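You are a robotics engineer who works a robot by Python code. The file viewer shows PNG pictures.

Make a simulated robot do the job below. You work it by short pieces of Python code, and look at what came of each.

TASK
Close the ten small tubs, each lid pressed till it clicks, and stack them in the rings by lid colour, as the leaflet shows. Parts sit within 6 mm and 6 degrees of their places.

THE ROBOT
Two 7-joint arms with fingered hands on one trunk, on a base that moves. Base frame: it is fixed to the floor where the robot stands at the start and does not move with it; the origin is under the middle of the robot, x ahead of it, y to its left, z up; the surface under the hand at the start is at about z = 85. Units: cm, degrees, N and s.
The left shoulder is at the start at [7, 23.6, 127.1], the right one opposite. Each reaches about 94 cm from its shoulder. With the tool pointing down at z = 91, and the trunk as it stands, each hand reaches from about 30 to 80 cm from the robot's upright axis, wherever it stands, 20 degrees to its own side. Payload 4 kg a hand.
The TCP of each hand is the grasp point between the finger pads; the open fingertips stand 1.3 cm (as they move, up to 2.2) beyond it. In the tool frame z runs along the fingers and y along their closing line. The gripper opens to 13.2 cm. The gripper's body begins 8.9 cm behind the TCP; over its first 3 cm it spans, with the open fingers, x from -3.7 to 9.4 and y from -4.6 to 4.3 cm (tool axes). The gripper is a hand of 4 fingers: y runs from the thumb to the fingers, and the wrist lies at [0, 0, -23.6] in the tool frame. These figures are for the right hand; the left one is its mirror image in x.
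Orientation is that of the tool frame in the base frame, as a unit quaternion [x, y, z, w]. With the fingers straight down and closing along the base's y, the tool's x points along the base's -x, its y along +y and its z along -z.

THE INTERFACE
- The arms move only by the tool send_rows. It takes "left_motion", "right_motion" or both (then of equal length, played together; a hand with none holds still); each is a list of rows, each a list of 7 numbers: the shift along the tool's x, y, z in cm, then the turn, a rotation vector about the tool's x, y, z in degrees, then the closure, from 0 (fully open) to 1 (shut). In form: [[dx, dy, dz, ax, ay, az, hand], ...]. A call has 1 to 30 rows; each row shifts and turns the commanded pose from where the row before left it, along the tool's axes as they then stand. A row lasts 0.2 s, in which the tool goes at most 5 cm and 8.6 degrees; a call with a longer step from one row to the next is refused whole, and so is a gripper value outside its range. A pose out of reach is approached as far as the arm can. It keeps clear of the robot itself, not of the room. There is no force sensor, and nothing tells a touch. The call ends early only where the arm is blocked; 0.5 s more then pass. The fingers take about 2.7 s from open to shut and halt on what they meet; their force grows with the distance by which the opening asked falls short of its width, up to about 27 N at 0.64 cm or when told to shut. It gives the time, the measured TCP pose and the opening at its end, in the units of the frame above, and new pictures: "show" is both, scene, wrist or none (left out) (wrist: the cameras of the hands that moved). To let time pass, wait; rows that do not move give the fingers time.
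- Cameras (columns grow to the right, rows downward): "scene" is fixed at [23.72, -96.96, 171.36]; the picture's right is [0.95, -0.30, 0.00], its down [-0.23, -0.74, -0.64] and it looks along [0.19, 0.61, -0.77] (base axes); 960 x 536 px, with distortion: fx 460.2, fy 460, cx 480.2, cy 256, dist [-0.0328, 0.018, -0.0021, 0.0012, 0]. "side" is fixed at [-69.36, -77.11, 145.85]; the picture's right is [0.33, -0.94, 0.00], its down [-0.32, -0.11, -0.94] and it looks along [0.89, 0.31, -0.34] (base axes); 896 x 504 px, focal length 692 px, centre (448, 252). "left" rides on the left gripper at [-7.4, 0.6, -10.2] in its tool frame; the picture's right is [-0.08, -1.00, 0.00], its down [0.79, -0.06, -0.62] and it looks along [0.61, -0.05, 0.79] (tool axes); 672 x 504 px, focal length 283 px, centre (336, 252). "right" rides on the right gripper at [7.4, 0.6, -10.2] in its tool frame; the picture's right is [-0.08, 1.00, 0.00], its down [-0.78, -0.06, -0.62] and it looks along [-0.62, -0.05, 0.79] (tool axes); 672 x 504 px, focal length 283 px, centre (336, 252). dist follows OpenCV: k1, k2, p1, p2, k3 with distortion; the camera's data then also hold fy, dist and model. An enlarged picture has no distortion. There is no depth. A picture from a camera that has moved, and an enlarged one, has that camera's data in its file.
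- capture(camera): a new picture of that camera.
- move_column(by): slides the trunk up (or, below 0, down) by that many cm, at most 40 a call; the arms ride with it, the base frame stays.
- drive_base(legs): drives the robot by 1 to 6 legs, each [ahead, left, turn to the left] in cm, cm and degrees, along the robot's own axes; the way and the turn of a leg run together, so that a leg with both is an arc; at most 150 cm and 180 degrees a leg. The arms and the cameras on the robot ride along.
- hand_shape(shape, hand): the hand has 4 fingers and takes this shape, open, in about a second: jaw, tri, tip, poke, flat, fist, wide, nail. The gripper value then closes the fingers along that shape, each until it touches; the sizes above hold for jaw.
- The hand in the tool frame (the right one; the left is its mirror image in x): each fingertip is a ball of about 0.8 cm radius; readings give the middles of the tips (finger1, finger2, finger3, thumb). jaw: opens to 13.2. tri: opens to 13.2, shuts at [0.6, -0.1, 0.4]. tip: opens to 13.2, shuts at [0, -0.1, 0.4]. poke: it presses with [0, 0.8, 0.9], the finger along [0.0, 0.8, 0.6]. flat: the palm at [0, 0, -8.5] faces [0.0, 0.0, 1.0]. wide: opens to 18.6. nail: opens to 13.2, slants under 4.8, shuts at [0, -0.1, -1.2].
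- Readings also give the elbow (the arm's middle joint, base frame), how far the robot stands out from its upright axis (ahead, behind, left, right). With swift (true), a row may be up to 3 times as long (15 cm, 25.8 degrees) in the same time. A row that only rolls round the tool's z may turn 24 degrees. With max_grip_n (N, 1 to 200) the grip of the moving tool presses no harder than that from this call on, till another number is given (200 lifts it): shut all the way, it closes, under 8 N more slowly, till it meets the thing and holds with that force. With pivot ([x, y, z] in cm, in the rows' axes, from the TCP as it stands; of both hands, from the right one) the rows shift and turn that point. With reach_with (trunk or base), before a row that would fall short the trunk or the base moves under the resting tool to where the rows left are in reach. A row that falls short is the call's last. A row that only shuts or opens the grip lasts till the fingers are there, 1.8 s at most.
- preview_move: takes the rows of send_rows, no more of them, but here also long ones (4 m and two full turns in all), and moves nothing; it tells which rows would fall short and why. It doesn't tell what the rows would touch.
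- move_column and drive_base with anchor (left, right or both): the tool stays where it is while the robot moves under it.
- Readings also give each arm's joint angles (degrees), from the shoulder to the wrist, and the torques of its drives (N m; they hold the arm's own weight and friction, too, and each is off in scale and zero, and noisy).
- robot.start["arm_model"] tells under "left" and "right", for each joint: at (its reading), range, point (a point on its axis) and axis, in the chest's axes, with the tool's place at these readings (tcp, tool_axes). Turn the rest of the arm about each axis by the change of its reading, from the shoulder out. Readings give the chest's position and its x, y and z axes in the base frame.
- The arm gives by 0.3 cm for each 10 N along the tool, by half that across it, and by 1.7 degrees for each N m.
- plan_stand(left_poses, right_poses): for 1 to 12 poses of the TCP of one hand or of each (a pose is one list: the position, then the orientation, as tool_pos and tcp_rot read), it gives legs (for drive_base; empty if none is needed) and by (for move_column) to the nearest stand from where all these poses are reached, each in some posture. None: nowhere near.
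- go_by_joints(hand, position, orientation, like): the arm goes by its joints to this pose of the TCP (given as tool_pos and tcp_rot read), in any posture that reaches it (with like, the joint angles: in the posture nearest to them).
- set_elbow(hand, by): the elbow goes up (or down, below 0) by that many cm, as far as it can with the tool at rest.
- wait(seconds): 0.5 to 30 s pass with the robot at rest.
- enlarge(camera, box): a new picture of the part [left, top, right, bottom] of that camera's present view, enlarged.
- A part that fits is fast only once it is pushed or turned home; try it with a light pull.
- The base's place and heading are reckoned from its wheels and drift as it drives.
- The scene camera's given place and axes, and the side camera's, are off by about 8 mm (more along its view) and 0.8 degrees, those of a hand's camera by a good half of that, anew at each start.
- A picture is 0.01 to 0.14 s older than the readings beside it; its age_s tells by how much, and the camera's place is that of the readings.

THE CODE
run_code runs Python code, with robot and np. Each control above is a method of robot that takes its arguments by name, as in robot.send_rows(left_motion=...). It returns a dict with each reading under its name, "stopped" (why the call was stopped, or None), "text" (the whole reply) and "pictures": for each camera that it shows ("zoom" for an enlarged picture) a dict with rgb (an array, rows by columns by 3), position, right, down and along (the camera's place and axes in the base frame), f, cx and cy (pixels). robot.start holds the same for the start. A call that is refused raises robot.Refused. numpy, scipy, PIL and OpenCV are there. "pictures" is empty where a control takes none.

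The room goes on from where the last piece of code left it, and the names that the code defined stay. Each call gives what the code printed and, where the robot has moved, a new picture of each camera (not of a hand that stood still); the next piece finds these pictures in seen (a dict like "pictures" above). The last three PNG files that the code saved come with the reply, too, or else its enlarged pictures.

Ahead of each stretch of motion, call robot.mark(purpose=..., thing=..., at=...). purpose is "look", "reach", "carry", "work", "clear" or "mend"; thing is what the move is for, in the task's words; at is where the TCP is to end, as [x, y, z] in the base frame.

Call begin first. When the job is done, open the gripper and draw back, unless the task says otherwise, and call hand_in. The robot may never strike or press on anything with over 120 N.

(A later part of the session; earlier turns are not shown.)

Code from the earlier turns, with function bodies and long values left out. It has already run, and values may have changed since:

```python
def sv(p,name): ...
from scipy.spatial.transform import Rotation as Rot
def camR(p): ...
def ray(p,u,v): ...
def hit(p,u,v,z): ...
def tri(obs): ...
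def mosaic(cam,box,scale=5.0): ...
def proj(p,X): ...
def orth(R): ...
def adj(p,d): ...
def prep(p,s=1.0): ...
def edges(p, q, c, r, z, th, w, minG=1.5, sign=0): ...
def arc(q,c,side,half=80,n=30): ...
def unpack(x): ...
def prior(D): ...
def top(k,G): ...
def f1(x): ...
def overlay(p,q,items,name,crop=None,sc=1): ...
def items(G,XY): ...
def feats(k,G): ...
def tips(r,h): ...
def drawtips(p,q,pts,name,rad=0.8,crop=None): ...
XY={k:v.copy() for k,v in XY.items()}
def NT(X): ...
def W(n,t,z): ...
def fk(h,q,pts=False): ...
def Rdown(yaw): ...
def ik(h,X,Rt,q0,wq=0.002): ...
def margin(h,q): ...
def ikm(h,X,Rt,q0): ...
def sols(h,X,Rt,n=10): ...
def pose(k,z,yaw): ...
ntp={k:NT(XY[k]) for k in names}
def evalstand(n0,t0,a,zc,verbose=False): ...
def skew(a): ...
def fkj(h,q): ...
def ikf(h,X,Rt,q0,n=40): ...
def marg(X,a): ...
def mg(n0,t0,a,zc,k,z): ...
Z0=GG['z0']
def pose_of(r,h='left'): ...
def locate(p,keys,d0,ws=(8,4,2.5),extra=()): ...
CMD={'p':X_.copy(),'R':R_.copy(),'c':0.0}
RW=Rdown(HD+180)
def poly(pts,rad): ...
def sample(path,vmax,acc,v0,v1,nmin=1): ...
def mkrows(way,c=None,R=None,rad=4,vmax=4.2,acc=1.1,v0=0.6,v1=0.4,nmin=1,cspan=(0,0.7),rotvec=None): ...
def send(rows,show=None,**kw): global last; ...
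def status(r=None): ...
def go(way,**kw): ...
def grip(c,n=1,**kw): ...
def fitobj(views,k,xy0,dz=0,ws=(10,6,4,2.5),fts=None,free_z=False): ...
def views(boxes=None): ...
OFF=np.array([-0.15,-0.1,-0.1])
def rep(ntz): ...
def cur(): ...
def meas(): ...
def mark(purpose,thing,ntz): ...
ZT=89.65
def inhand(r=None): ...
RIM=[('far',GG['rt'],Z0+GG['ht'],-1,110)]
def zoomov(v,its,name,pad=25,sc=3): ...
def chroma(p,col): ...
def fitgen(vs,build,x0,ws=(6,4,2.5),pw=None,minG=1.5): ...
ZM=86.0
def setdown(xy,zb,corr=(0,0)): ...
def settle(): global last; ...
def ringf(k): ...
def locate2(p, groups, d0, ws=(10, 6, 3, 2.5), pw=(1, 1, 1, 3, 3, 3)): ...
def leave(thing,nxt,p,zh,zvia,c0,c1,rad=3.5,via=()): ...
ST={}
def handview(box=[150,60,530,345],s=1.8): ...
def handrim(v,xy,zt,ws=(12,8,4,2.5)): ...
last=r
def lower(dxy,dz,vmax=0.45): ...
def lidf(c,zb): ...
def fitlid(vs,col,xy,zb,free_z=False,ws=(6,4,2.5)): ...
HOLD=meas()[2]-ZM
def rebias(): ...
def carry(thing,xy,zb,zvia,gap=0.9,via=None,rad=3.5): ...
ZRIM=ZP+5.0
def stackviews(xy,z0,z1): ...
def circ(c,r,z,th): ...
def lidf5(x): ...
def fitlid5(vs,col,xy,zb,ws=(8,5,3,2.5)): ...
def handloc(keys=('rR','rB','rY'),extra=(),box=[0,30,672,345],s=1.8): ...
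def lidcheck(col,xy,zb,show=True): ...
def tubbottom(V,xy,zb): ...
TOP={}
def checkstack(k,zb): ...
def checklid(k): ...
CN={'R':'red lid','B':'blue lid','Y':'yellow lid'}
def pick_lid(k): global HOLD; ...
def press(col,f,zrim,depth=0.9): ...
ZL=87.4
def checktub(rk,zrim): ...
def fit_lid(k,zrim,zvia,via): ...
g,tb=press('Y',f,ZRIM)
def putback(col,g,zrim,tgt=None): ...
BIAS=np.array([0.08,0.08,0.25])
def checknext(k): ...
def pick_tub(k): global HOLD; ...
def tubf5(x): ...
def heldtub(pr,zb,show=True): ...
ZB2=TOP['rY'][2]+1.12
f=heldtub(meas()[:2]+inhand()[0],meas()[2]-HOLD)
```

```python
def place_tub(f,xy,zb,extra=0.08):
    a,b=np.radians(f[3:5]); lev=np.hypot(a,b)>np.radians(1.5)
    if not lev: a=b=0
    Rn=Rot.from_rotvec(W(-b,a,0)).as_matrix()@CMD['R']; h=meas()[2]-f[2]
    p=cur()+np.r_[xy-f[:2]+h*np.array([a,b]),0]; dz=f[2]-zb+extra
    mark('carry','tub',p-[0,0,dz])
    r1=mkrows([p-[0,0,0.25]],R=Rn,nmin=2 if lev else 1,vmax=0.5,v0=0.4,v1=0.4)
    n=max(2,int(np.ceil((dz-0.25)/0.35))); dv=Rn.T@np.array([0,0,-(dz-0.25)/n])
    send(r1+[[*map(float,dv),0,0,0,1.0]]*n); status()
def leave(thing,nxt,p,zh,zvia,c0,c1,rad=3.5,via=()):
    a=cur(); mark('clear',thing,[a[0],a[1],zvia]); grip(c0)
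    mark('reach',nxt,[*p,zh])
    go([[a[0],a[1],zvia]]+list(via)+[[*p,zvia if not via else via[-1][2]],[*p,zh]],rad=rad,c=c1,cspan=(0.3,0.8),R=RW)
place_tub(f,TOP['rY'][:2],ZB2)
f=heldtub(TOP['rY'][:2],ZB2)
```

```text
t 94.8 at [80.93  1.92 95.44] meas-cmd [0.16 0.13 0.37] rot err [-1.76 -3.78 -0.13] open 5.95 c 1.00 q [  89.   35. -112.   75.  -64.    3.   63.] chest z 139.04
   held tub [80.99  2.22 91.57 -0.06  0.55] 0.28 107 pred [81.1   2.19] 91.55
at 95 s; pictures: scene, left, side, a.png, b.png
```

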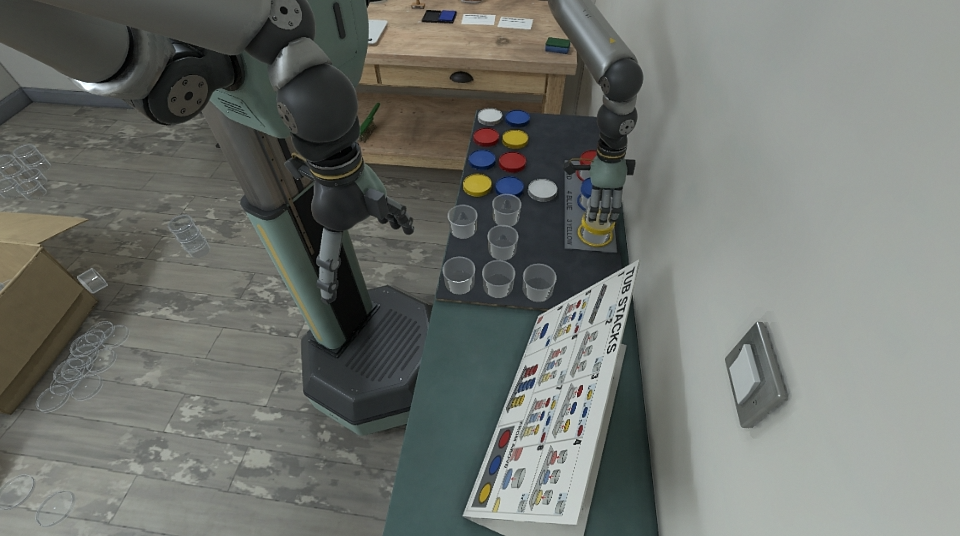

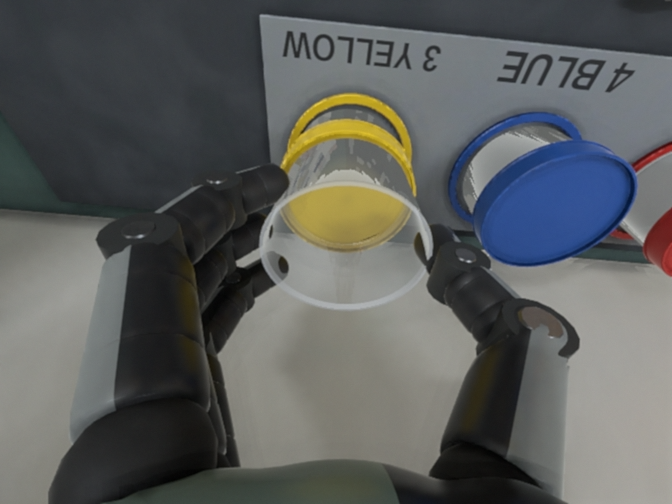

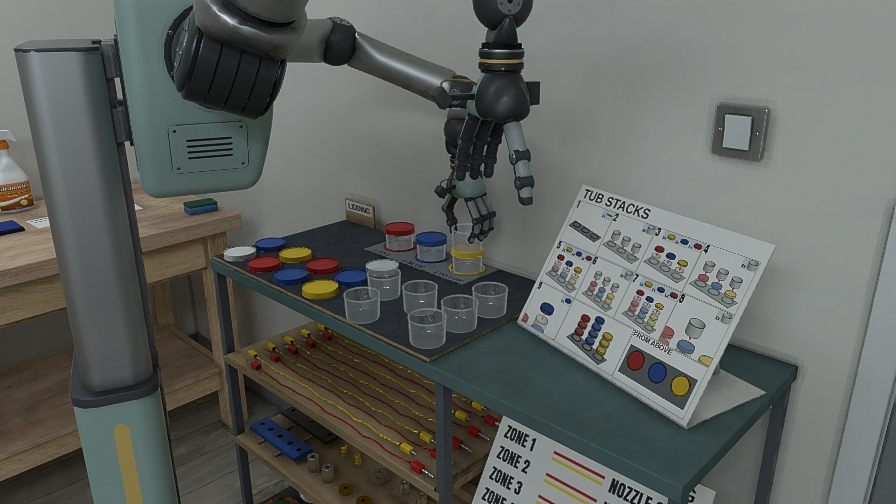

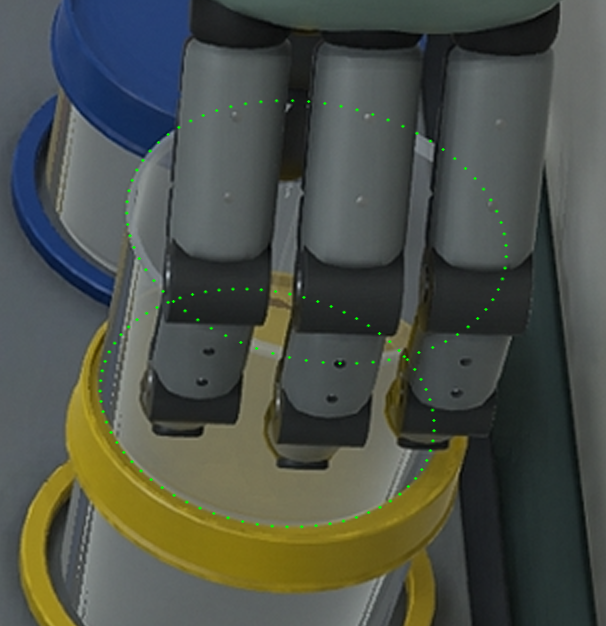

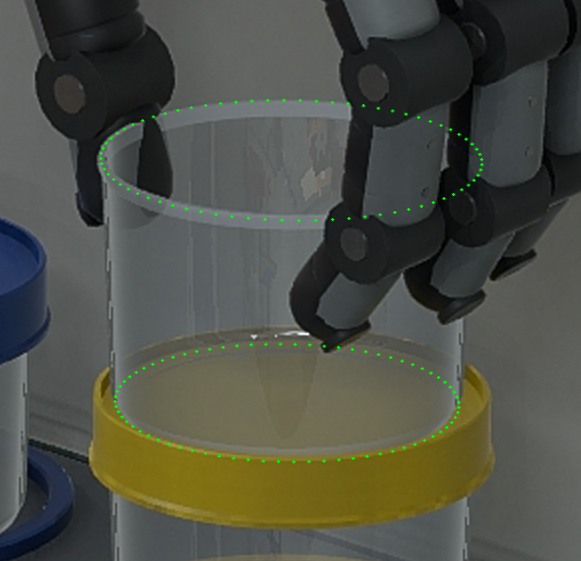

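```python
present={'T1','T2','T4','T6','T7','T8','R2','R3','B1','B3','B4','Y1','Y3','W1','W2'}
HT={'rR':91.85,'rB':91.85,'rY':96.6}
def handpts(y):
    Pn=[]
    for x in (-2.3,0,2.3): Pn+=[(x,y+0.15,0.5,1.0),(x,y+0.55,-1.8,0.95),(x,y+0.3,-4.8,0.95)]
    Pn+=[(0,-y-0.35,0.4,1.0),(0,-y-0.6,-1.8,1.05),(0,-y-0.5,-5,1.05),(-7.9,0.6,-10.2,1.9),(4.8,0,-13,1.3),(0,0,-12,4.6)]
    return np.array(Pn)
def clearance(rows,held=None,skip=(),y=5.3):
    p=CMD['p'].copy(); Rk=CMD['R']; T=[p]
    for w in rows: p=p+Rk@np.array(w[:3]); Rk=Rk@Rot.from_rotvec(np.radians(w[3:6])).as_matrix(); T.append(p)
    T=np.array([NT(t)+OFF+BIAS for t in T]); T=np.r_[T,(T[1:]+T[:-1])/2,(T[2:]+T[1:-1]+T[:-2])/3]
    H=handpts(y); obs={k:(ntp[k],3.66,91.0) if k[0]=='T' else (ntp[k],3.95,87.4) for k in present}; obs.update({k:(ntp[k],3.95,HT[k]) for k in HT})
    res={}
    for k,(c,r,zt) in obs.items():
        Q=T[:,None,:]+np.c_[H[:,0],-H[:,1],-H[:,2]][None]; dr=np.linalg.norm(Q[...,:2]-c,axis=2)-r; dz=Q[...,2]-zt
        d=(np.where((dr>0)&(dz>0),np.hypot(dr,dz),np.maximum(dr,dz))-H[:,3]).min()
        if held and k not in skip:
            dr=np.linalg.norm(T[:,:2]+[0,0.3]-c,axis=1)-r-held; dz=T[:,2]-HOLD-zt; d=min(d,np.where((dr>0)&(dz>0),np.hypot(dr,dz),np.maximum(dr,dz)).min())
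        res[k]=round(float(d),2)
    return sorted(res.items(),key=lambda kv:kv[1])[:4]
def leave(thing,nxt,p,zh,zvia,c0,c1,rad=3.5,via=()):
    a=cur(); way=[[a[0],a[1],zvia]]+list(via)+[[*p,zvia if not via else via[-1][2]],[*p,zh]]
    cl=clearance(mkrows(way,rad=rad,R=RW),y=5.35 if c0<0.33 else 5.1); print('   clear',cl); assert cl[0][1]>0.05
    mark('clear',thing,[a[0],a[1],zvia]); grip(c0); mark('reach',nxt,[*p,zh])
    go(way,rad=rad,c=c1,cspan=(0.3,0.8),R=RW)
def carry(thing,xy,zb,zvia,gap=0.9,via=None,rad=3.5,held=3.95):
    o,_=inhand(); a=cur(); tg=xy-o
    way=[[a[0],a[1],via[0]+HOLD]]+[[*v[:2],v[2]+HOLD] for v in via[1:]]+[[*tg,zvia+HOLD],[*tg,zb+gap+HOLD]]
    cl=clearance(mkrows(way,rad=rad),held=held,y=4.3); print('   clear',cl); assert cl[0][1]>0.3
    mark('carry',thing,[*tg,zb+HOLD]); go(way,rad=rad)
    print('   held at',meas()[:2]+inhand()[0],'target',xy,'bottom',round(meas()[2]-HOLD,2),'r',round(inhand()[1],2))
def pick_tub(k,force=6):
    global HOLD
    p=ntp[k]+[0,-0.08]; mark('reach','tub',[*p,ZT])
    go([[*p,ZT]],vmax=1.6,c=0.35,cspan=(0,0.3)); grip(1.0,max_grip_n=force); HOLD=meas()[2]-ZM; present.discard(k)
    o,rr=inhand(); assert 3.2<rr<3.7 and np.linalg.norm(o)<0.7,(o,rr)
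leave('tub','tub',ntp['T8']+[0,-0.0],93.8,100.8,0.35,0.36,rad=3,via=[[72,-10,99.5]])
V,zr=checktub('rY',ZB2+5.0); ZR={'rY':zr}
print(checknext('T8'))
```

```text
clear [('rY', 0.07), ('T8', 1.8), ('rB', 2.99), ('T7', 4.4)]
t 96.6 at [80.78  1.87 95.41] meas-cmd [0.01 0.08 0.34] rot err [-1.76 -3.78 -0.13] open 8.7 c 0.35 q [  89.   35. -112.   75.  -64.    2.   63.] chest z 139.04
   tips [[-2.2, 5.08, 0.63], [-0.06, 5.1, 0.48], [2.35, 5.0, 0.57], [0.04, -5.34, 0.45]]
t 99.4 at [ 67.31 -16.18  93.9 ] meas-cmd [-0.18  0.07  0.35] rot err [-0.09 -0.14 -0.13] open 8.65 c 0.36 q [  87.   11. -113.   75.  -67.    3.   87.] chest z 139.14
   open tub rY [80.95  2.12] off ring [-0.16 -0.18] rim z 96.75 expected 96.55 0.23
   tub T8 fixed [-0.    0.01] 0.26 hand [0.07 0.09] (np.float64(3.64), np.float64(0.24))
True
at 99 s; pictures: scene, left, side, 284_zoom.png, 285_zoom.png, 286_zoom.png
```

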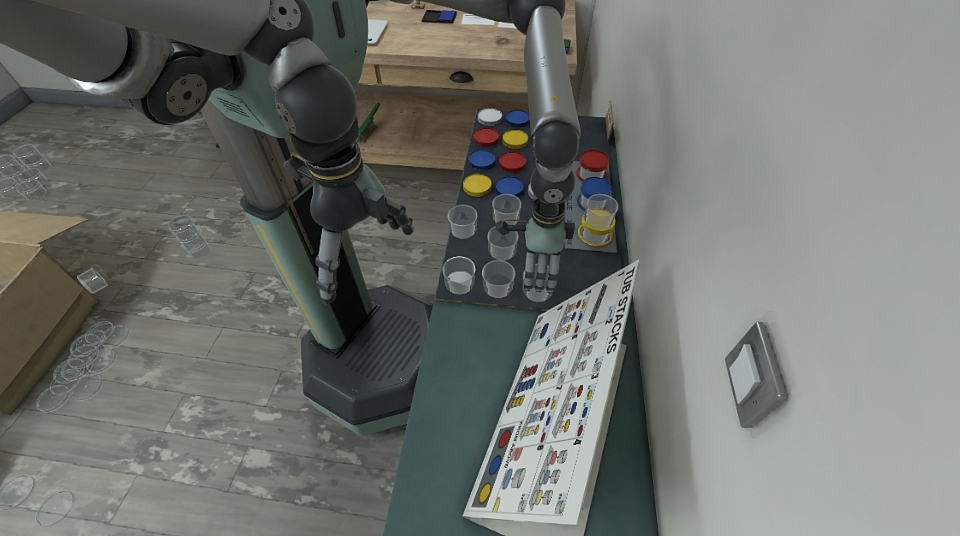

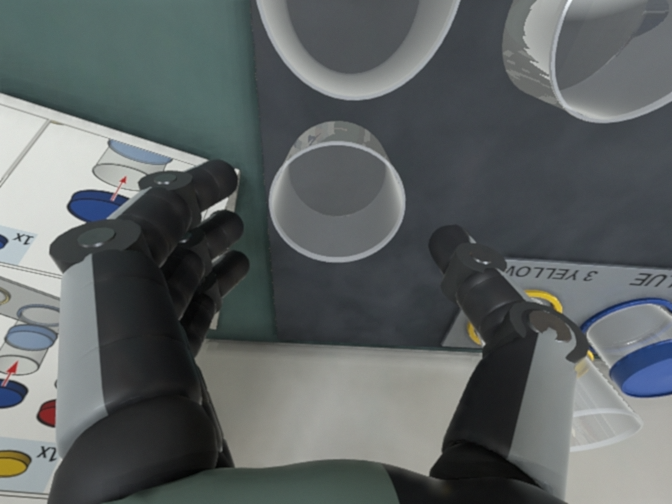

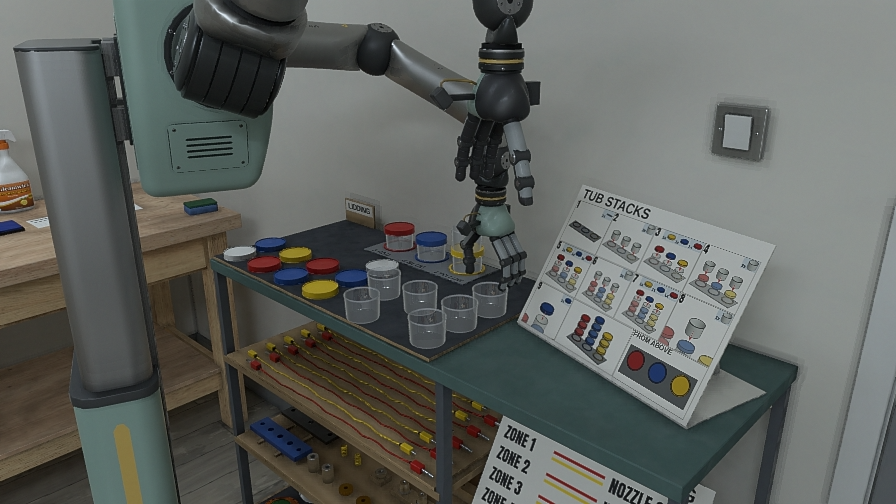

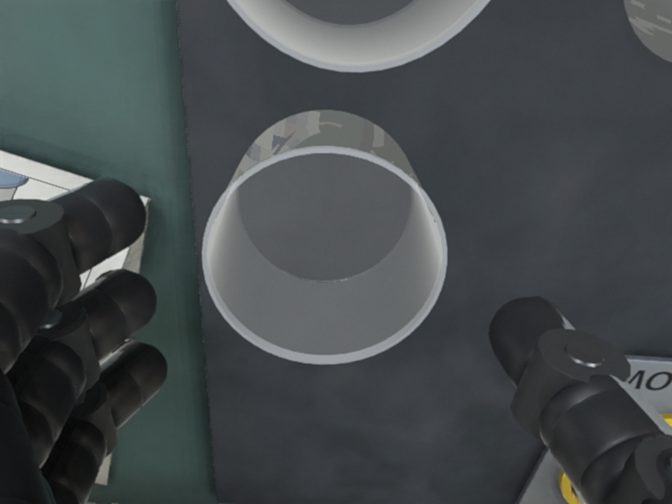

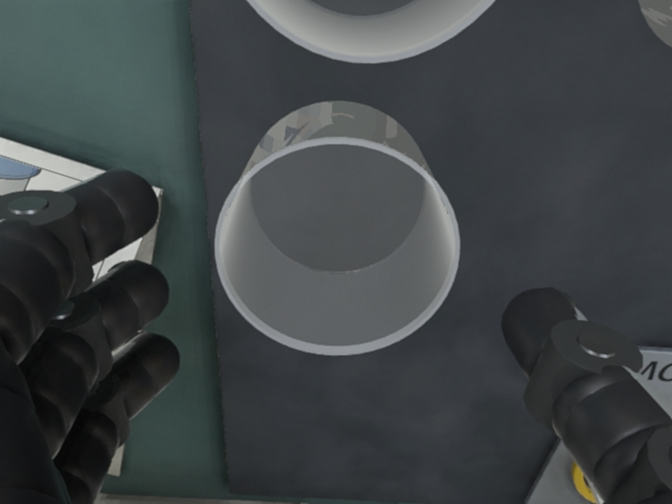

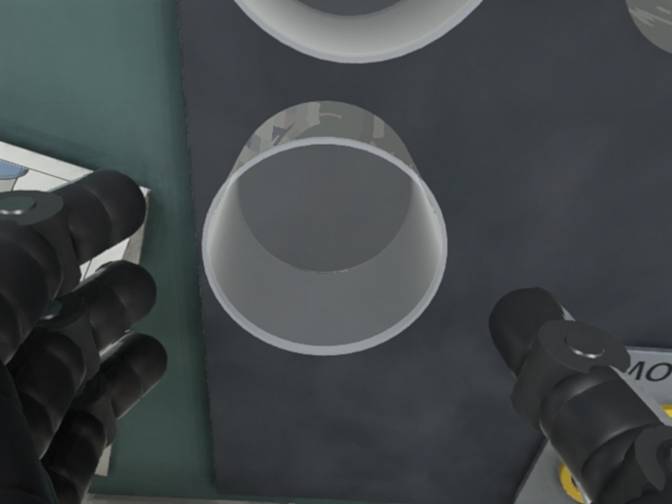

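```python
def pick_tub(k,force=6):
    global HOLD
    p=ntp[k]+[0,-0.05]+0.7*(cur()-meas())[:2]; mark('reach','tub',[*p,ZT])
    go([[*p,ZT]],vmax=1.6,c=0.35,cspan=(0,0.3)); grip(1.0,max_grip_n=force); HOLD=meas()[2]-ZM; present.discard(k)
    o,rr=inhand(); assert 3.2<rr<3.8 and np.linalg.norm(o)<0.7,(o,rr)
def pick_lid(k):
    global HOLD
    p=ntp[k]+[0,-0.12]+0.7*(cur()-meas())[:2]; z=ZL+0.7*(cur()-meas())[2]; mark('reach',CN[k[0]],[*p,ZL])
    go([[*p,z]],vmax=1.1,v1=0.3); grip(1.0,max_grip_n=15); HOLD=meas()[2]-ZM-0.1; present.discard(k)
    o,rr=inhand(); assert 3.6<rr<4.1 and np.linalg.norm(o)<0.7,(o,rr)
pick_tub('T8')
ZB2=91.57
carry('tub',TOP['rB'][:2],ZB2,94.2,gap=1.0,via=[92.5,[70.5,13.5,94.0]],rad=4.5,held=3.65)
f=heldtub(meas()[:2]+inhand()[0],meas()[2]-HOLD)
```

```text
t 100.7 at [ 67.67 -16.28  89.82] meas-cmd [-0.01  0.01  0.42] rot err [-0.09 -0.14 -0.24] open 8.65 c 0.35 q [  83.    9. -114.   70.  -64.    2.   84.] chest z 139.14
t 102.9 at [ 67.61 -16.23  89.62] meas-cmd [-0.06  0.06  0.22] rot err [-0.09 -0.14 -0.24] open 6.27 c 1.00 q [  83.    9. -114.   69.  -64.    2.   84.] chest z 139.14
   tips [[-2.38, 3.32, 0.5], [0.06, 3.96, 0.46], [2.28, 3.18, 0.43], [-0.01, -4.56, 0.29]]
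   clear [('rB', 0.72), ('T7', 1.91), ('rY', 1.96), ('T4', 3.47)]
t 107.2 at [81.12 13.48 96.36] meas-cmd [ 0.01 -0.1   0.42] rot err [ 0.09  0.14 -0.24] open 6.18 c 1.00 q [  94.   46. -119.   77.  -65.    8.   54.] chest z 138.97
   held at [81.19 13.84] target [81.04 13.97] bottom 92.74 r 3.42
   held tub [81.14 13.94 92.4  -0.67  0.4 ] 0.23 115 pred [81.19 13.84] 92.74
at 107 s; pictures: scene, left, side, a.png, b.png
```

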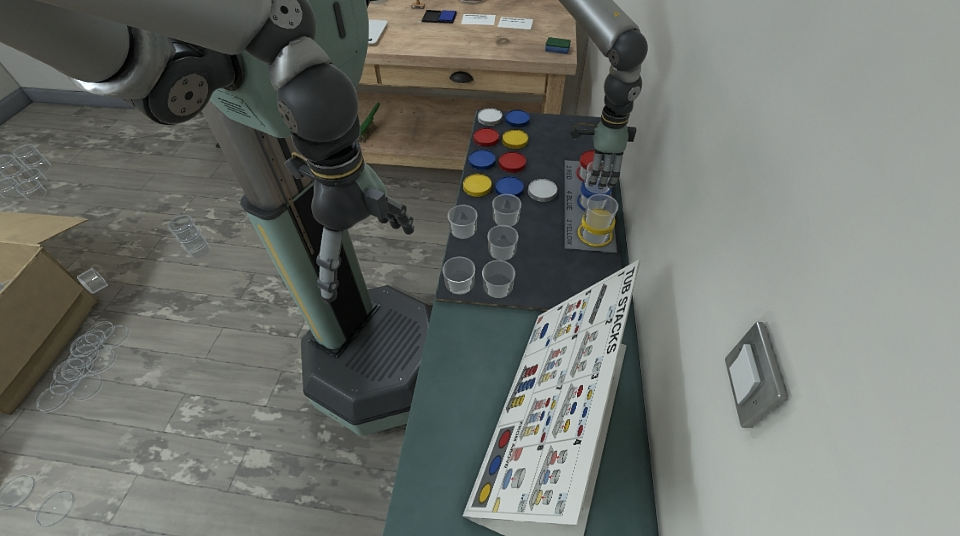

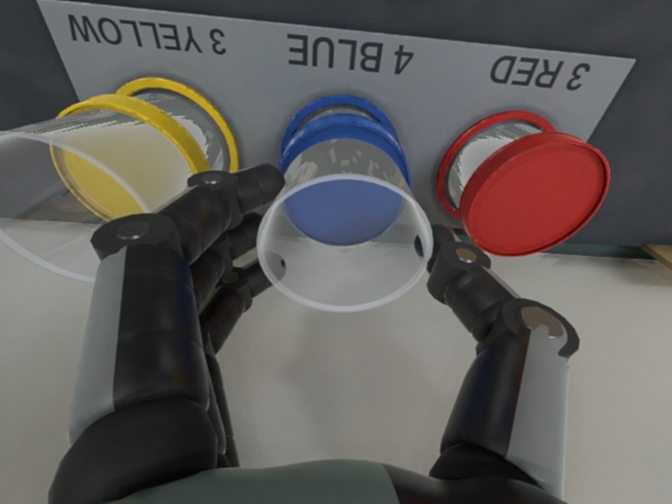

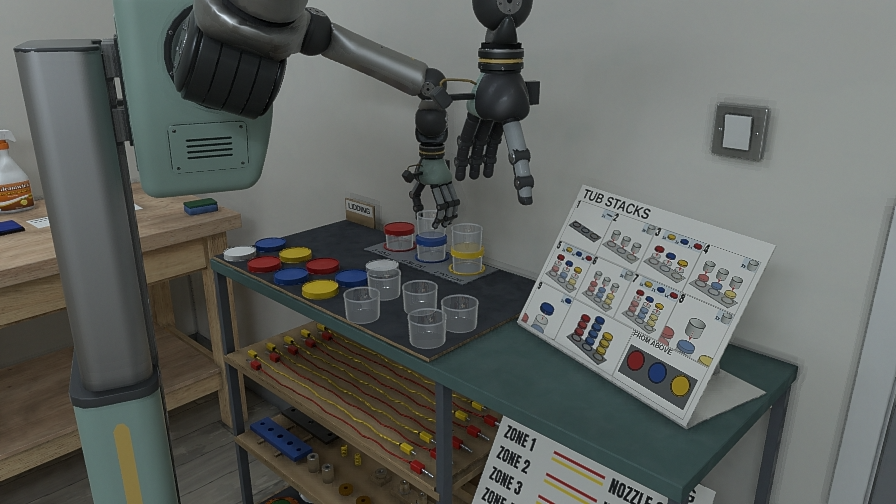

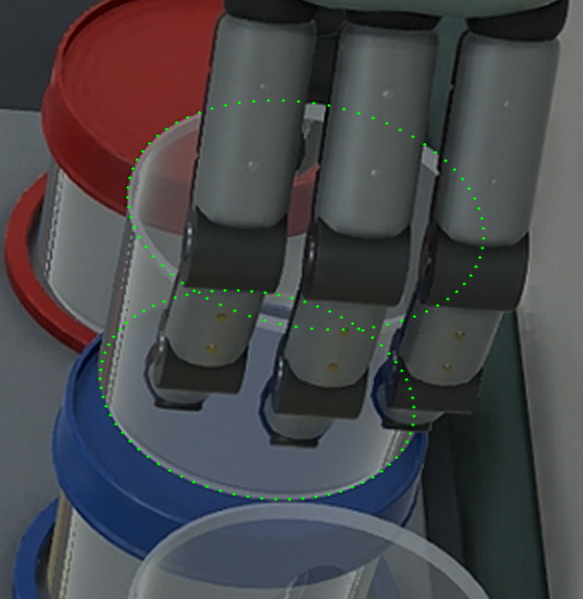

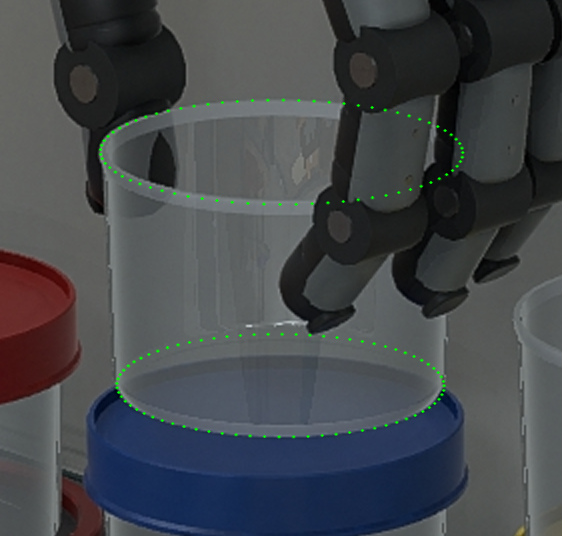

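```python
def go(way,**kw):
    sk={k:kw.pop(k) for k in ('show','max_grip_n','reach_with') if k in kw}
    rows=mkrows(way,**kw)
    if len(rows)>4:
        t=robot.preview_move(left_motion=rows[:30])['text']
        assert t.startswith('every row is in reach'),t
    r=send(rows,**sk); status(); return r
def aim(rk): return TOP[rk][:2]+np.clip(0.5*(ntp[rk]-TOP[rk][:2]),-0.07,0.07)
place_tub(f,aim('rB'),ZB2); HT['rB']=96.6
f=heldtub(aim('rB'),ZB2,show=False); assert abs(f[2]-ZB2)<0.2 and np.abs(f[3:]).max()<2
leave('tub','tub',ntp['T2']+[0,-0.05],93.8,100.8,0.35,0.35,rad=3,via=[[68,9.3,99.5]])
for rk in ('rY','rB'): V,ZR[rk]=checktub(rk,ZB2+5.0)
assert checknext('T2')
pick_tub('T2')
carry('tub',aim('rR'),ZB2,94.2,gap=1.15,via=[92.5,[71,24.5,94.0]],rad=4.5,held=3.65)
f=heldtub(meas()[:2]+inhand()[0],meas()[2]-HOLD-0.2)
```

```text
t 108.1 at [81.13 13.71 95.43] meas-cmd [0.08 0.17 0.4 ] rot err [ 0.09  0.14 -0.24] open 6.17 c 1.00 q [  93.   46. -119.   76.  -64.    8.   54.] chest z 138.98
   held tub [81.14 13.98 91.61 -0.07  0.23] 0.42 116 pred [81.07 13.9 ] 91.57
   clear [('rB', 0.31), ('rY', 0.84), ('T2', 1.82), ('T4', 2.08)]
t 109.8 at [81.11 13.7  95.4 ] meas-cmd [0.06 0.16 0.37] rot err [ 0.09  0.14 -0.24] open 8.62 c 0.35 q [  93.   46. -119.   76.  -64.    8.   54.] chest z 138.97
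   tips [[-2.28, 5.02, 0.5], [0.03, 4.93, 0.52], [2.22, 5.0, 0.46], [-0.01, -5.3, 0.38]]
t 112.7 at [58.51  5.88 93.83] meas-cmd [0.04 0.15 0.28] rot err [ 0.09  0.14 -0.24] open 8.59 c 0.35 q [  89.   47. -117.  120.  -66.  -14.   92.] chest z 139.28
   open tub rY [80.98  2.27] off ring [-0.13 -0.03] rim z 96.63 expected 96.57 0.28
   open tub rB [81.14 13.94] off ring [0.03 0.13] rim z 96.64 expected 96.57 0.27
   tub T2 fixed [-0. -0.] 0.27 hand [0.05 0.06] (np.float64(3.68), np.float64(0.24))
t 113.9 at [58.42  5.81 89.58] meas-cmd [-0.08  0.13  0.18] rot err [ 0.09  0.14 -0.24] open 8.59 c 0.35 q [  85.   45. -119.  115.  -61.  -17.   89.] chest z 139.03
t 115.6 at [58.51  5.84 89.76] meas-cmd [0.01 0.16 0.36] rot err [ 0.09  0.14 -0.24] open 6.42 c 1.00 q [  85.   45. -119.  115.  -61.  -17.   89.] chest z 139.03
   tips [[-2.38, 3.23, 0.67], [0.03, 3.97, 0.51], [2.31, 3.19, 0.6], [-0.02, -4.61, 0.35]]
   clear [('rR', 0.87), ('T4', 1.49), ('rB', 1.75), ('B4', 2.13)]
t 118.7 at [81.34 25.01 96.66] meas-cmd [0.28 0.09 0.43] rot err [-0.05  0.22 -0.24] open 6.03 c 1.00 q [  95.   58. -120.   76.  -65.    8.   41.] chest z 139.22
   held at [81.4  25.37] target [81.08 25.34] bottom 92.9 r 3.33
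   held tub [81.24 25.38 92.88 -4.22  0.83] 0.24 112 pred [81.4  25.37] 92.7
at 119 s; pictures: scene, left, side, a.png, b.png
```

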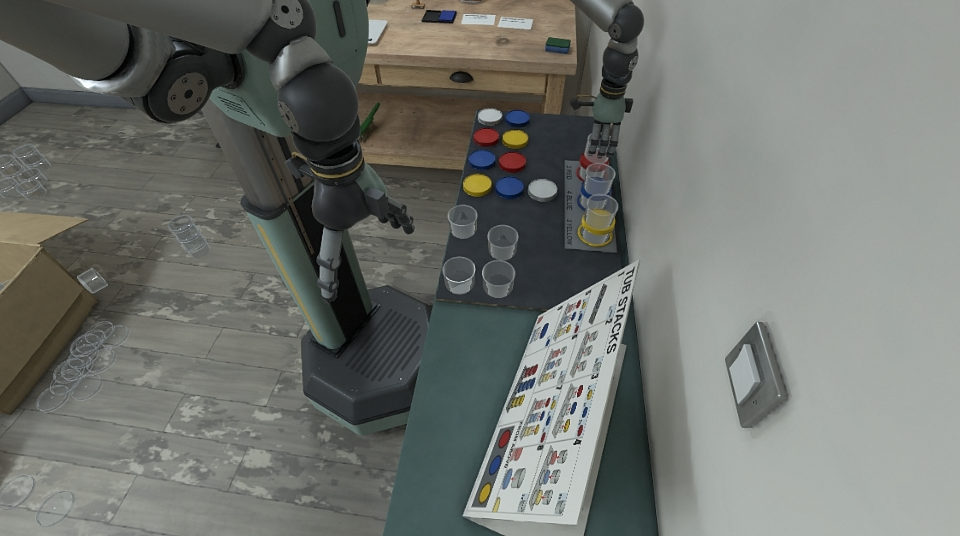

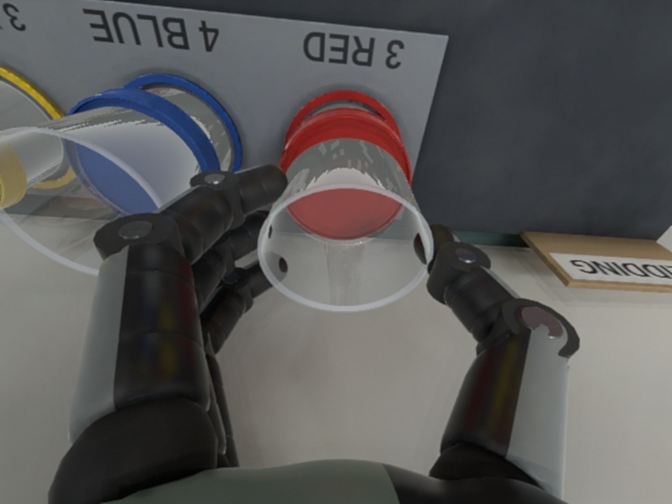

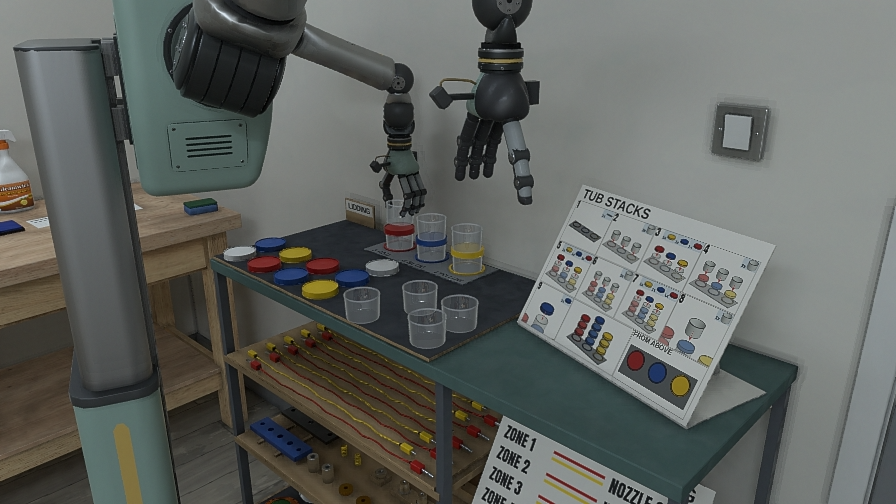

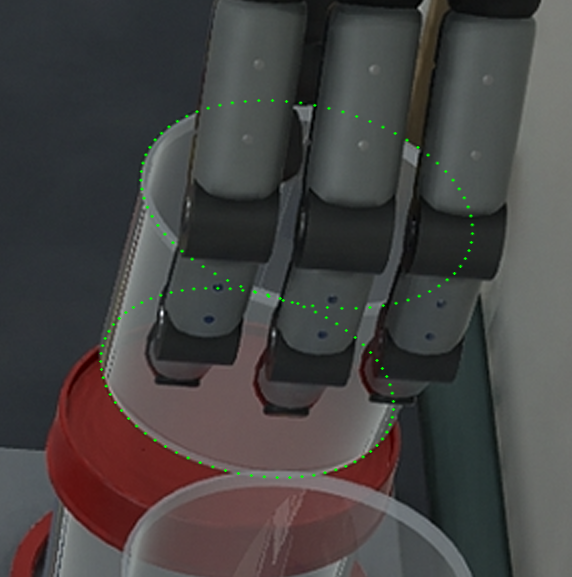

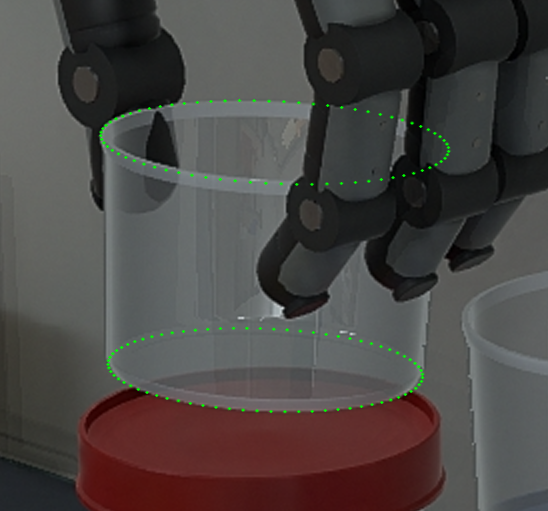

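```python
ZB2=91.62
place_tub(f,aim('rR'),ZB2); HT['rR']=96.65
f=heldtub(aim('rR'),ZB2,show=False); assert abs(f[2]-ZB2)<0.2 and np.abs(f[3:]).max()<2
leave('tub','red lid',ntp['R3']+[0,-0.12],90.0,101.0,0.35,0.31,rad=3,via=[[72,26.4,100],[*(ntp['R3']+[0,-0.12]),93.5]])
for rk in ('rY','rB','rR'): V,ZR[rk]=checktub(rk,ZB2+5.0)
print(checklid('R3')); sv(V[1][0],'a.png')
```

```text
t 120.2 at [80.67 25.09 95.27] meas-cmd [0.06 0.16 0.38] rot err [-1.08 -4.22 -0.38] open 6.03 c 1.00 q [  93.   62. -119.   82.  -60.    3.   43.] chest z 139.23
   held tub [80.84 25.2  91.67 -1.01 -0.55] 0.26 108 pred [81.08 25.34] 91.62
code17:11: RuntimeWarning: invalid value encountered in divide
  p0=b+(a-b)/la*r1; p2=b+(c-b)/lc*r2
Traceback (most recent call last):
  File "code48", line 5, in <module>
    leave('tub','red lid',ntp['R3']+[0,-0.12],90.0,101.0,0.35,0.31,rad=3,via=[[72,26.4,100],[*(ntp['R3']+[0,-0.12]),93.5]])
    ~~~~~^^^^^^^^^^^^^^^^^^^^^^^^^^^^^^^^^^^^^^^^^^^^^^^^^^^^^^^^^^^^^^^^^^^^^^^^^^^^^^^^^^^^^^^^^^^^^^^^^^^^^^^^^^^^^^^^^^
  File "code45", line 24, in leave
    cl=clearance(mkrows(way,rad=rad,R=RW),y=5.35 if c0<0.33 else 5.1); print('   clear',cl); assert cl[0][1]>0.05
                 ~~~~~~^^^^^^^^^^^^^^^^^^
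  File "code17", line 24, in mkrows
    pts=sample(poly([CMD['p']]+[rep(w) for w in way],rad),vmax,acc,v0,v1,nmin); n=len(pts)
  File "code17", line 18, in sample
    T=np.r_[0,np.cumsum(np.diff(ss)/((v[1:]+v[:-1])/2))]; n=max(nmin,int(np.ceil(T[-1])))
                                                                     ~~~^^^^^^^^^^^^^^^^
ValueError: cannot convert float NaN to integer
at 120 s; pictures: scene, left, side, 318_zoom.png, 319_zoom.png
```

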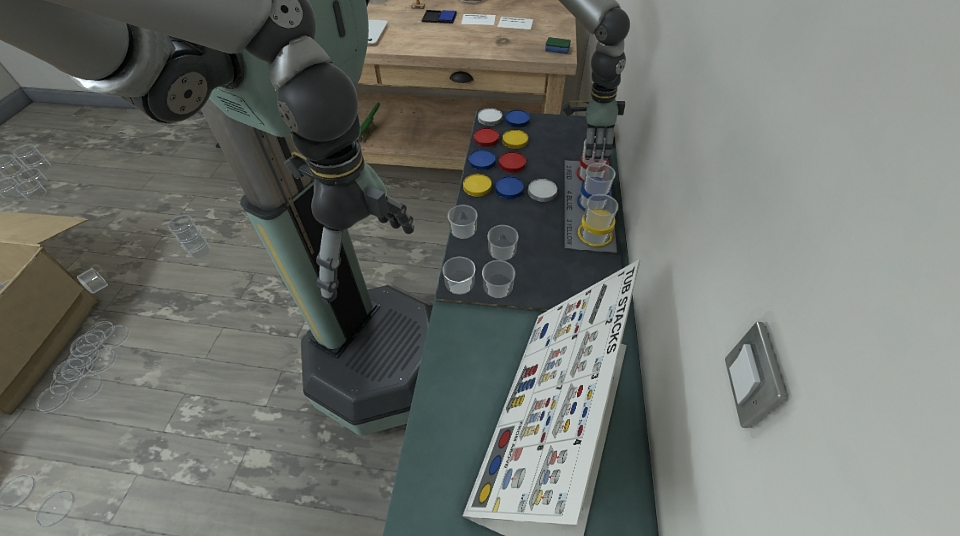

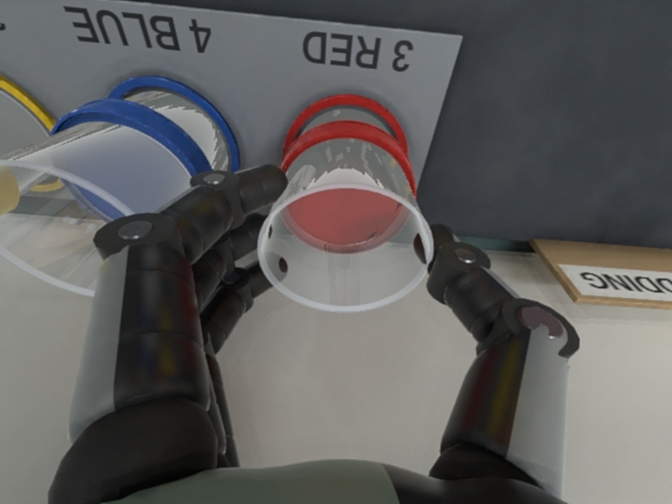

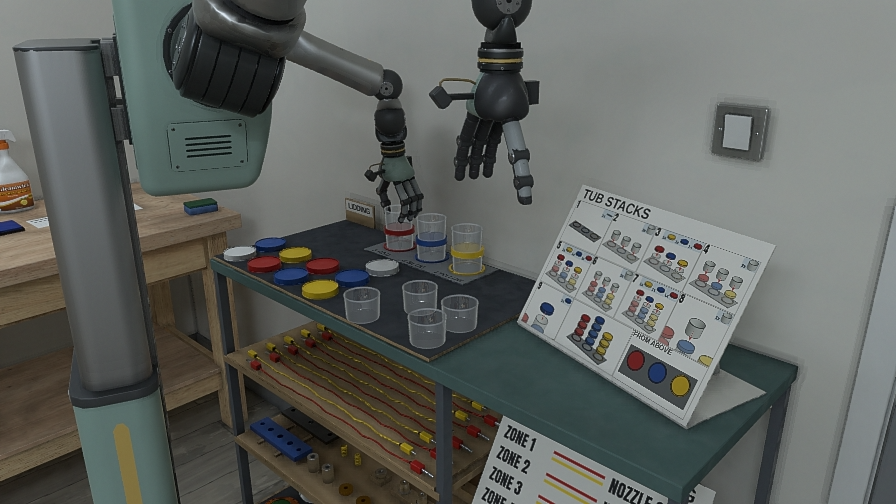

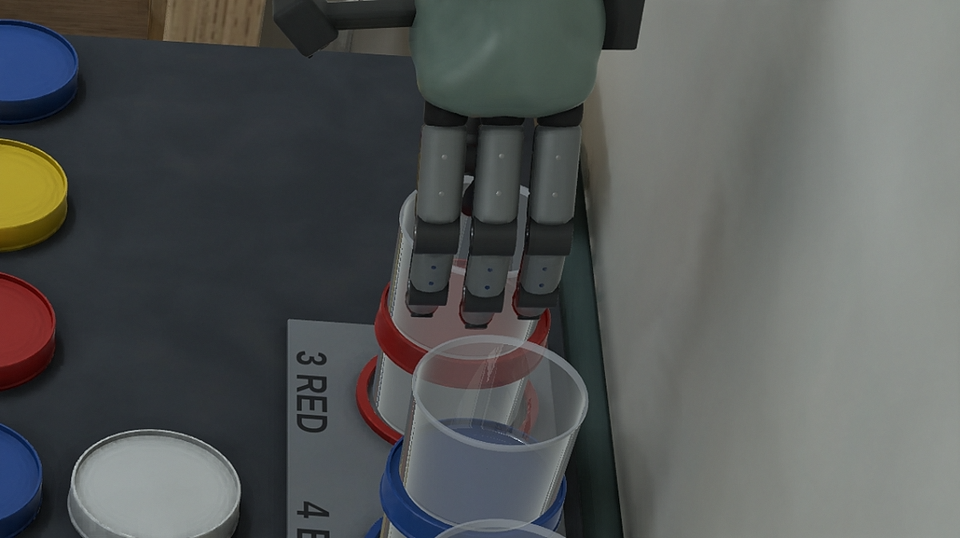

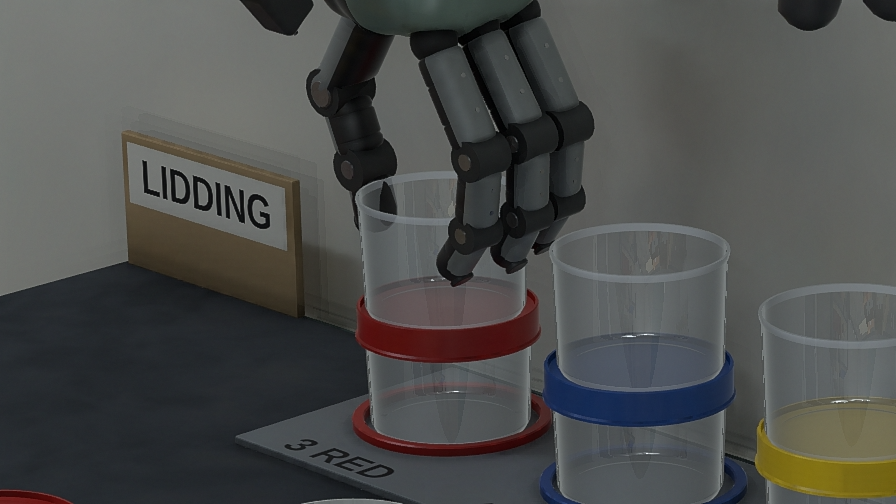

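```python
_poly=poly
def poly(pts,rad):
    q=[np.array(pts[0],float)]
    for p in pts[1:]:
        if np.linalg.norm(np.array(p)-q[-1])>1e-3: q.append(np.array(p,float))
    if len(q)==1: q=q*2
    return _poly(q,rad)
leave('tub','red lid',ntp['R3']+[0,-0.12],90.0,101.0,0.35,0.31,rad=3,via=[[72,26.4,100],[*(ntp['R3']+[0,-0.12]),93.5]])
for rk in ('rY','rB','rR'): V,ZR[rk]=checktub(rk,ZB2+5.0)
print(checklid('R3')); sv(V[1][0],'a.png')
```

```text
clear [('rR', 0.2), ('rB', 0.7), ('R3', 1.54), ('B4', 1.7)]
t 121.8 at [80.73 24.89 95.14] meas-cmd [ 0.12 -0.04  0.25] rot err [-1.11 -4.11 -0.27] open 8.55 c 0.35 q [  93.   62. -119.   82.  -60.    3.   43.] chest z 139.22
   tips [[-2.24, 5.03, 0.54], [-0.07, 4.98, 0.49], [2.31, 5.04, 0.5], [0.02, -5.41, 0.37]]
t 124.6 at [58.58 27.89 89.79] meas-cmd [0.07 0.18 0.04] rot err [-0.2  -0.16 -0.13] open 8.95 c 0.31 q [  86.   84. -124.  118.  -56.  -17.   51.] chest z 139.16
   open tub rY [80.99  2.29] off ring [-0.12 -0.01] rim z 96.61 expected 96.62 0.24
   open tub rB [81.14 13.96] off ring [0.03 0.15] rim z 96.62 expected 96.62 0.24
   open tub rR [80.92 25.34] off ring [-0.2   0.01] rim z 96.64 expected 96.62 0.24
   lid R3 fixed [ 0.   -0.02] (np.float64(0.22), 107) hand [ 0.03 -0.06] (np.float64(0.73), 70)
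True
at 125 s; pictures: scene, left, side, a.png
```

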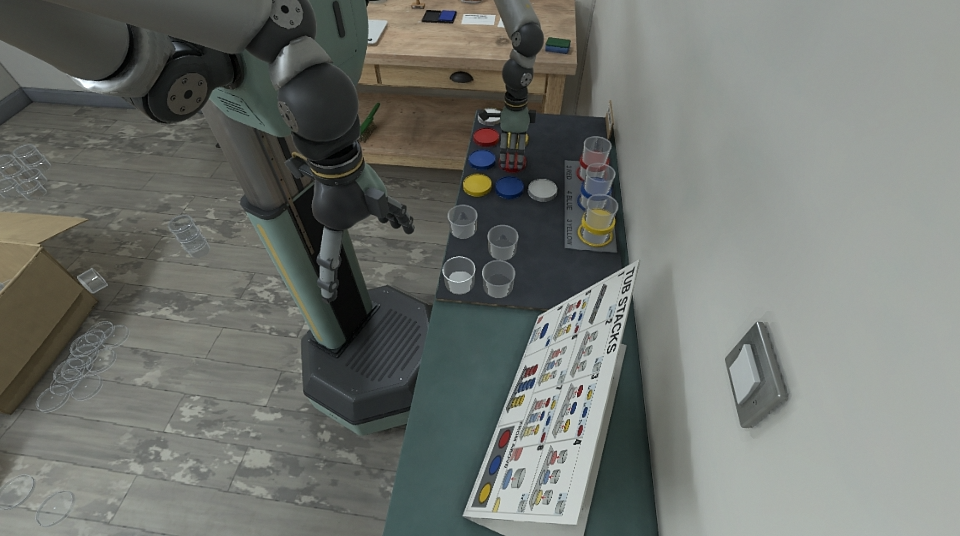

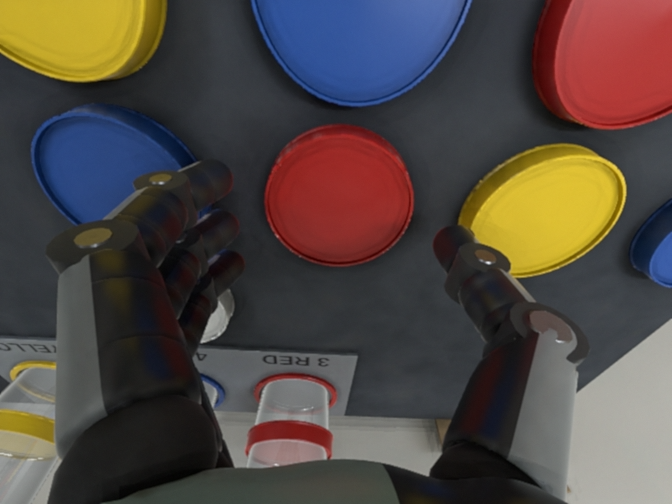

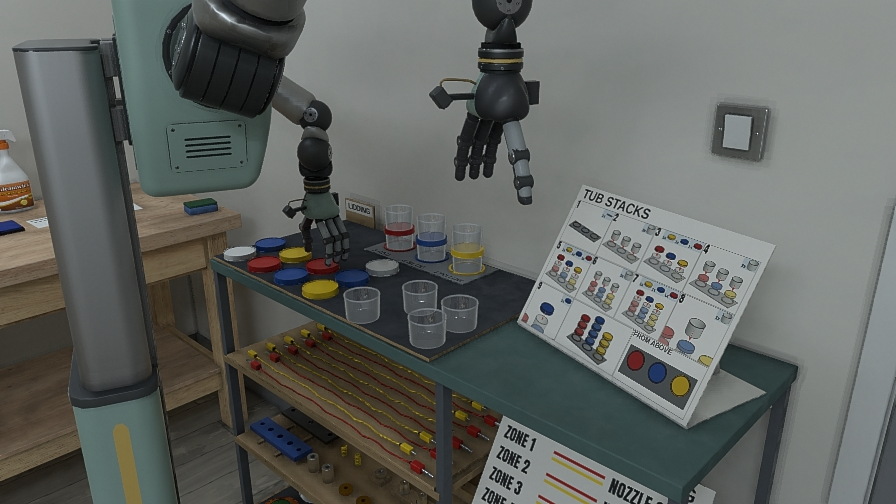

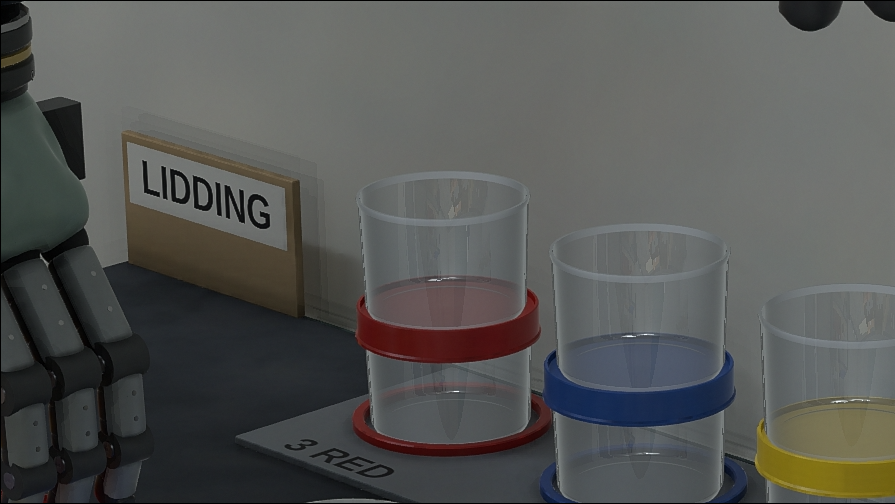

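```python
ZR2=96.62
pick_lid('R3')
f=fit_lid('R3',ZR2,99.5,[91.5,[71.5,26.4,99.5]])
g,tb=press('R',f,ZR2)
```

```text
t 125.6 at [58.65 27.64 87.56] meas-cmd [0.14 0.   0.26] rot err [-0.2  -0.16 -0.13] open 8.95 c 0.31 q [  83.   81. -125.  116.  -51.  -18.   50.] chest z 139.16
t 126.9 at [58.68 27.66 87.58] meas-cmd [0.16 0.02 0.28] rot err [-0.2  -0.16 -0.13] open 7.28 c 1.00 q [  83.   81. -125.  116.  -51.  -18.   50.] chest z 139.16
   tips [[-2.34, 3.94, 0.62], [0.02, 4.49, 0.5], [2.32, 3.81, 0.48], [0.0, -5.17, 0.45]]
   clear [('rR', 0.82), ('B3', 0.93), ('B4', 1.43), ('Y1', 1.55)]
t 129.6 at [81.04 25.1  98.98] meas-cmd [0.07 0.19 0.28] rot err [-0.22 -0.05 -0.13] open 6.86 c 1.00 q [  93.   61. -111.   78.  -72.    5.   39.] chest z 139.23
   held at [81.04 25.35] target [80.92 25.34] bottom 97.5 r 3.75
   lid (array([81.05, 25.34, 97.37, -2.  ,  0.34]), np.float64(0.27), 92)
   rim below [-0.05 -0.02] 0.29 60
t 131.3 at [80.98 24.85 97.01] meas-cmd [ 0.13 -0.06  0.96] rot err [-0.26 -0.41 -0.13] open 6.85 c 1.00 q [  90.   60. -111.   76.  -69.    5.   39.] chest z 139.34
   lid (array([81.05, 25.15, 95.55, -0.29,  0.11]), np.float64(0.21), 86)
   seat -0.07 torques [12.39, 1.27, 6.2, -1.69, 0.25, 0.26, 0.08]
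t 132.3 at [81.06 25.16 97.62] meas-cmd [0.21 0.25 0.07] rot err [-0.22 -0.05 -0.24] open 6.86 c 1.00 q [  91.   60. -110.   77.  -70.    5.   39.] chest z 139.15
   lid (array([81.01, 25.24, 96.09, -1.48,  0.17]), np.float64(0.26), 92)
   pulled by 0.47 tub bottom rose 0.48 (np.float64(0.25), 75)
at 132 s; pictures: scene, left, side, a.png
```

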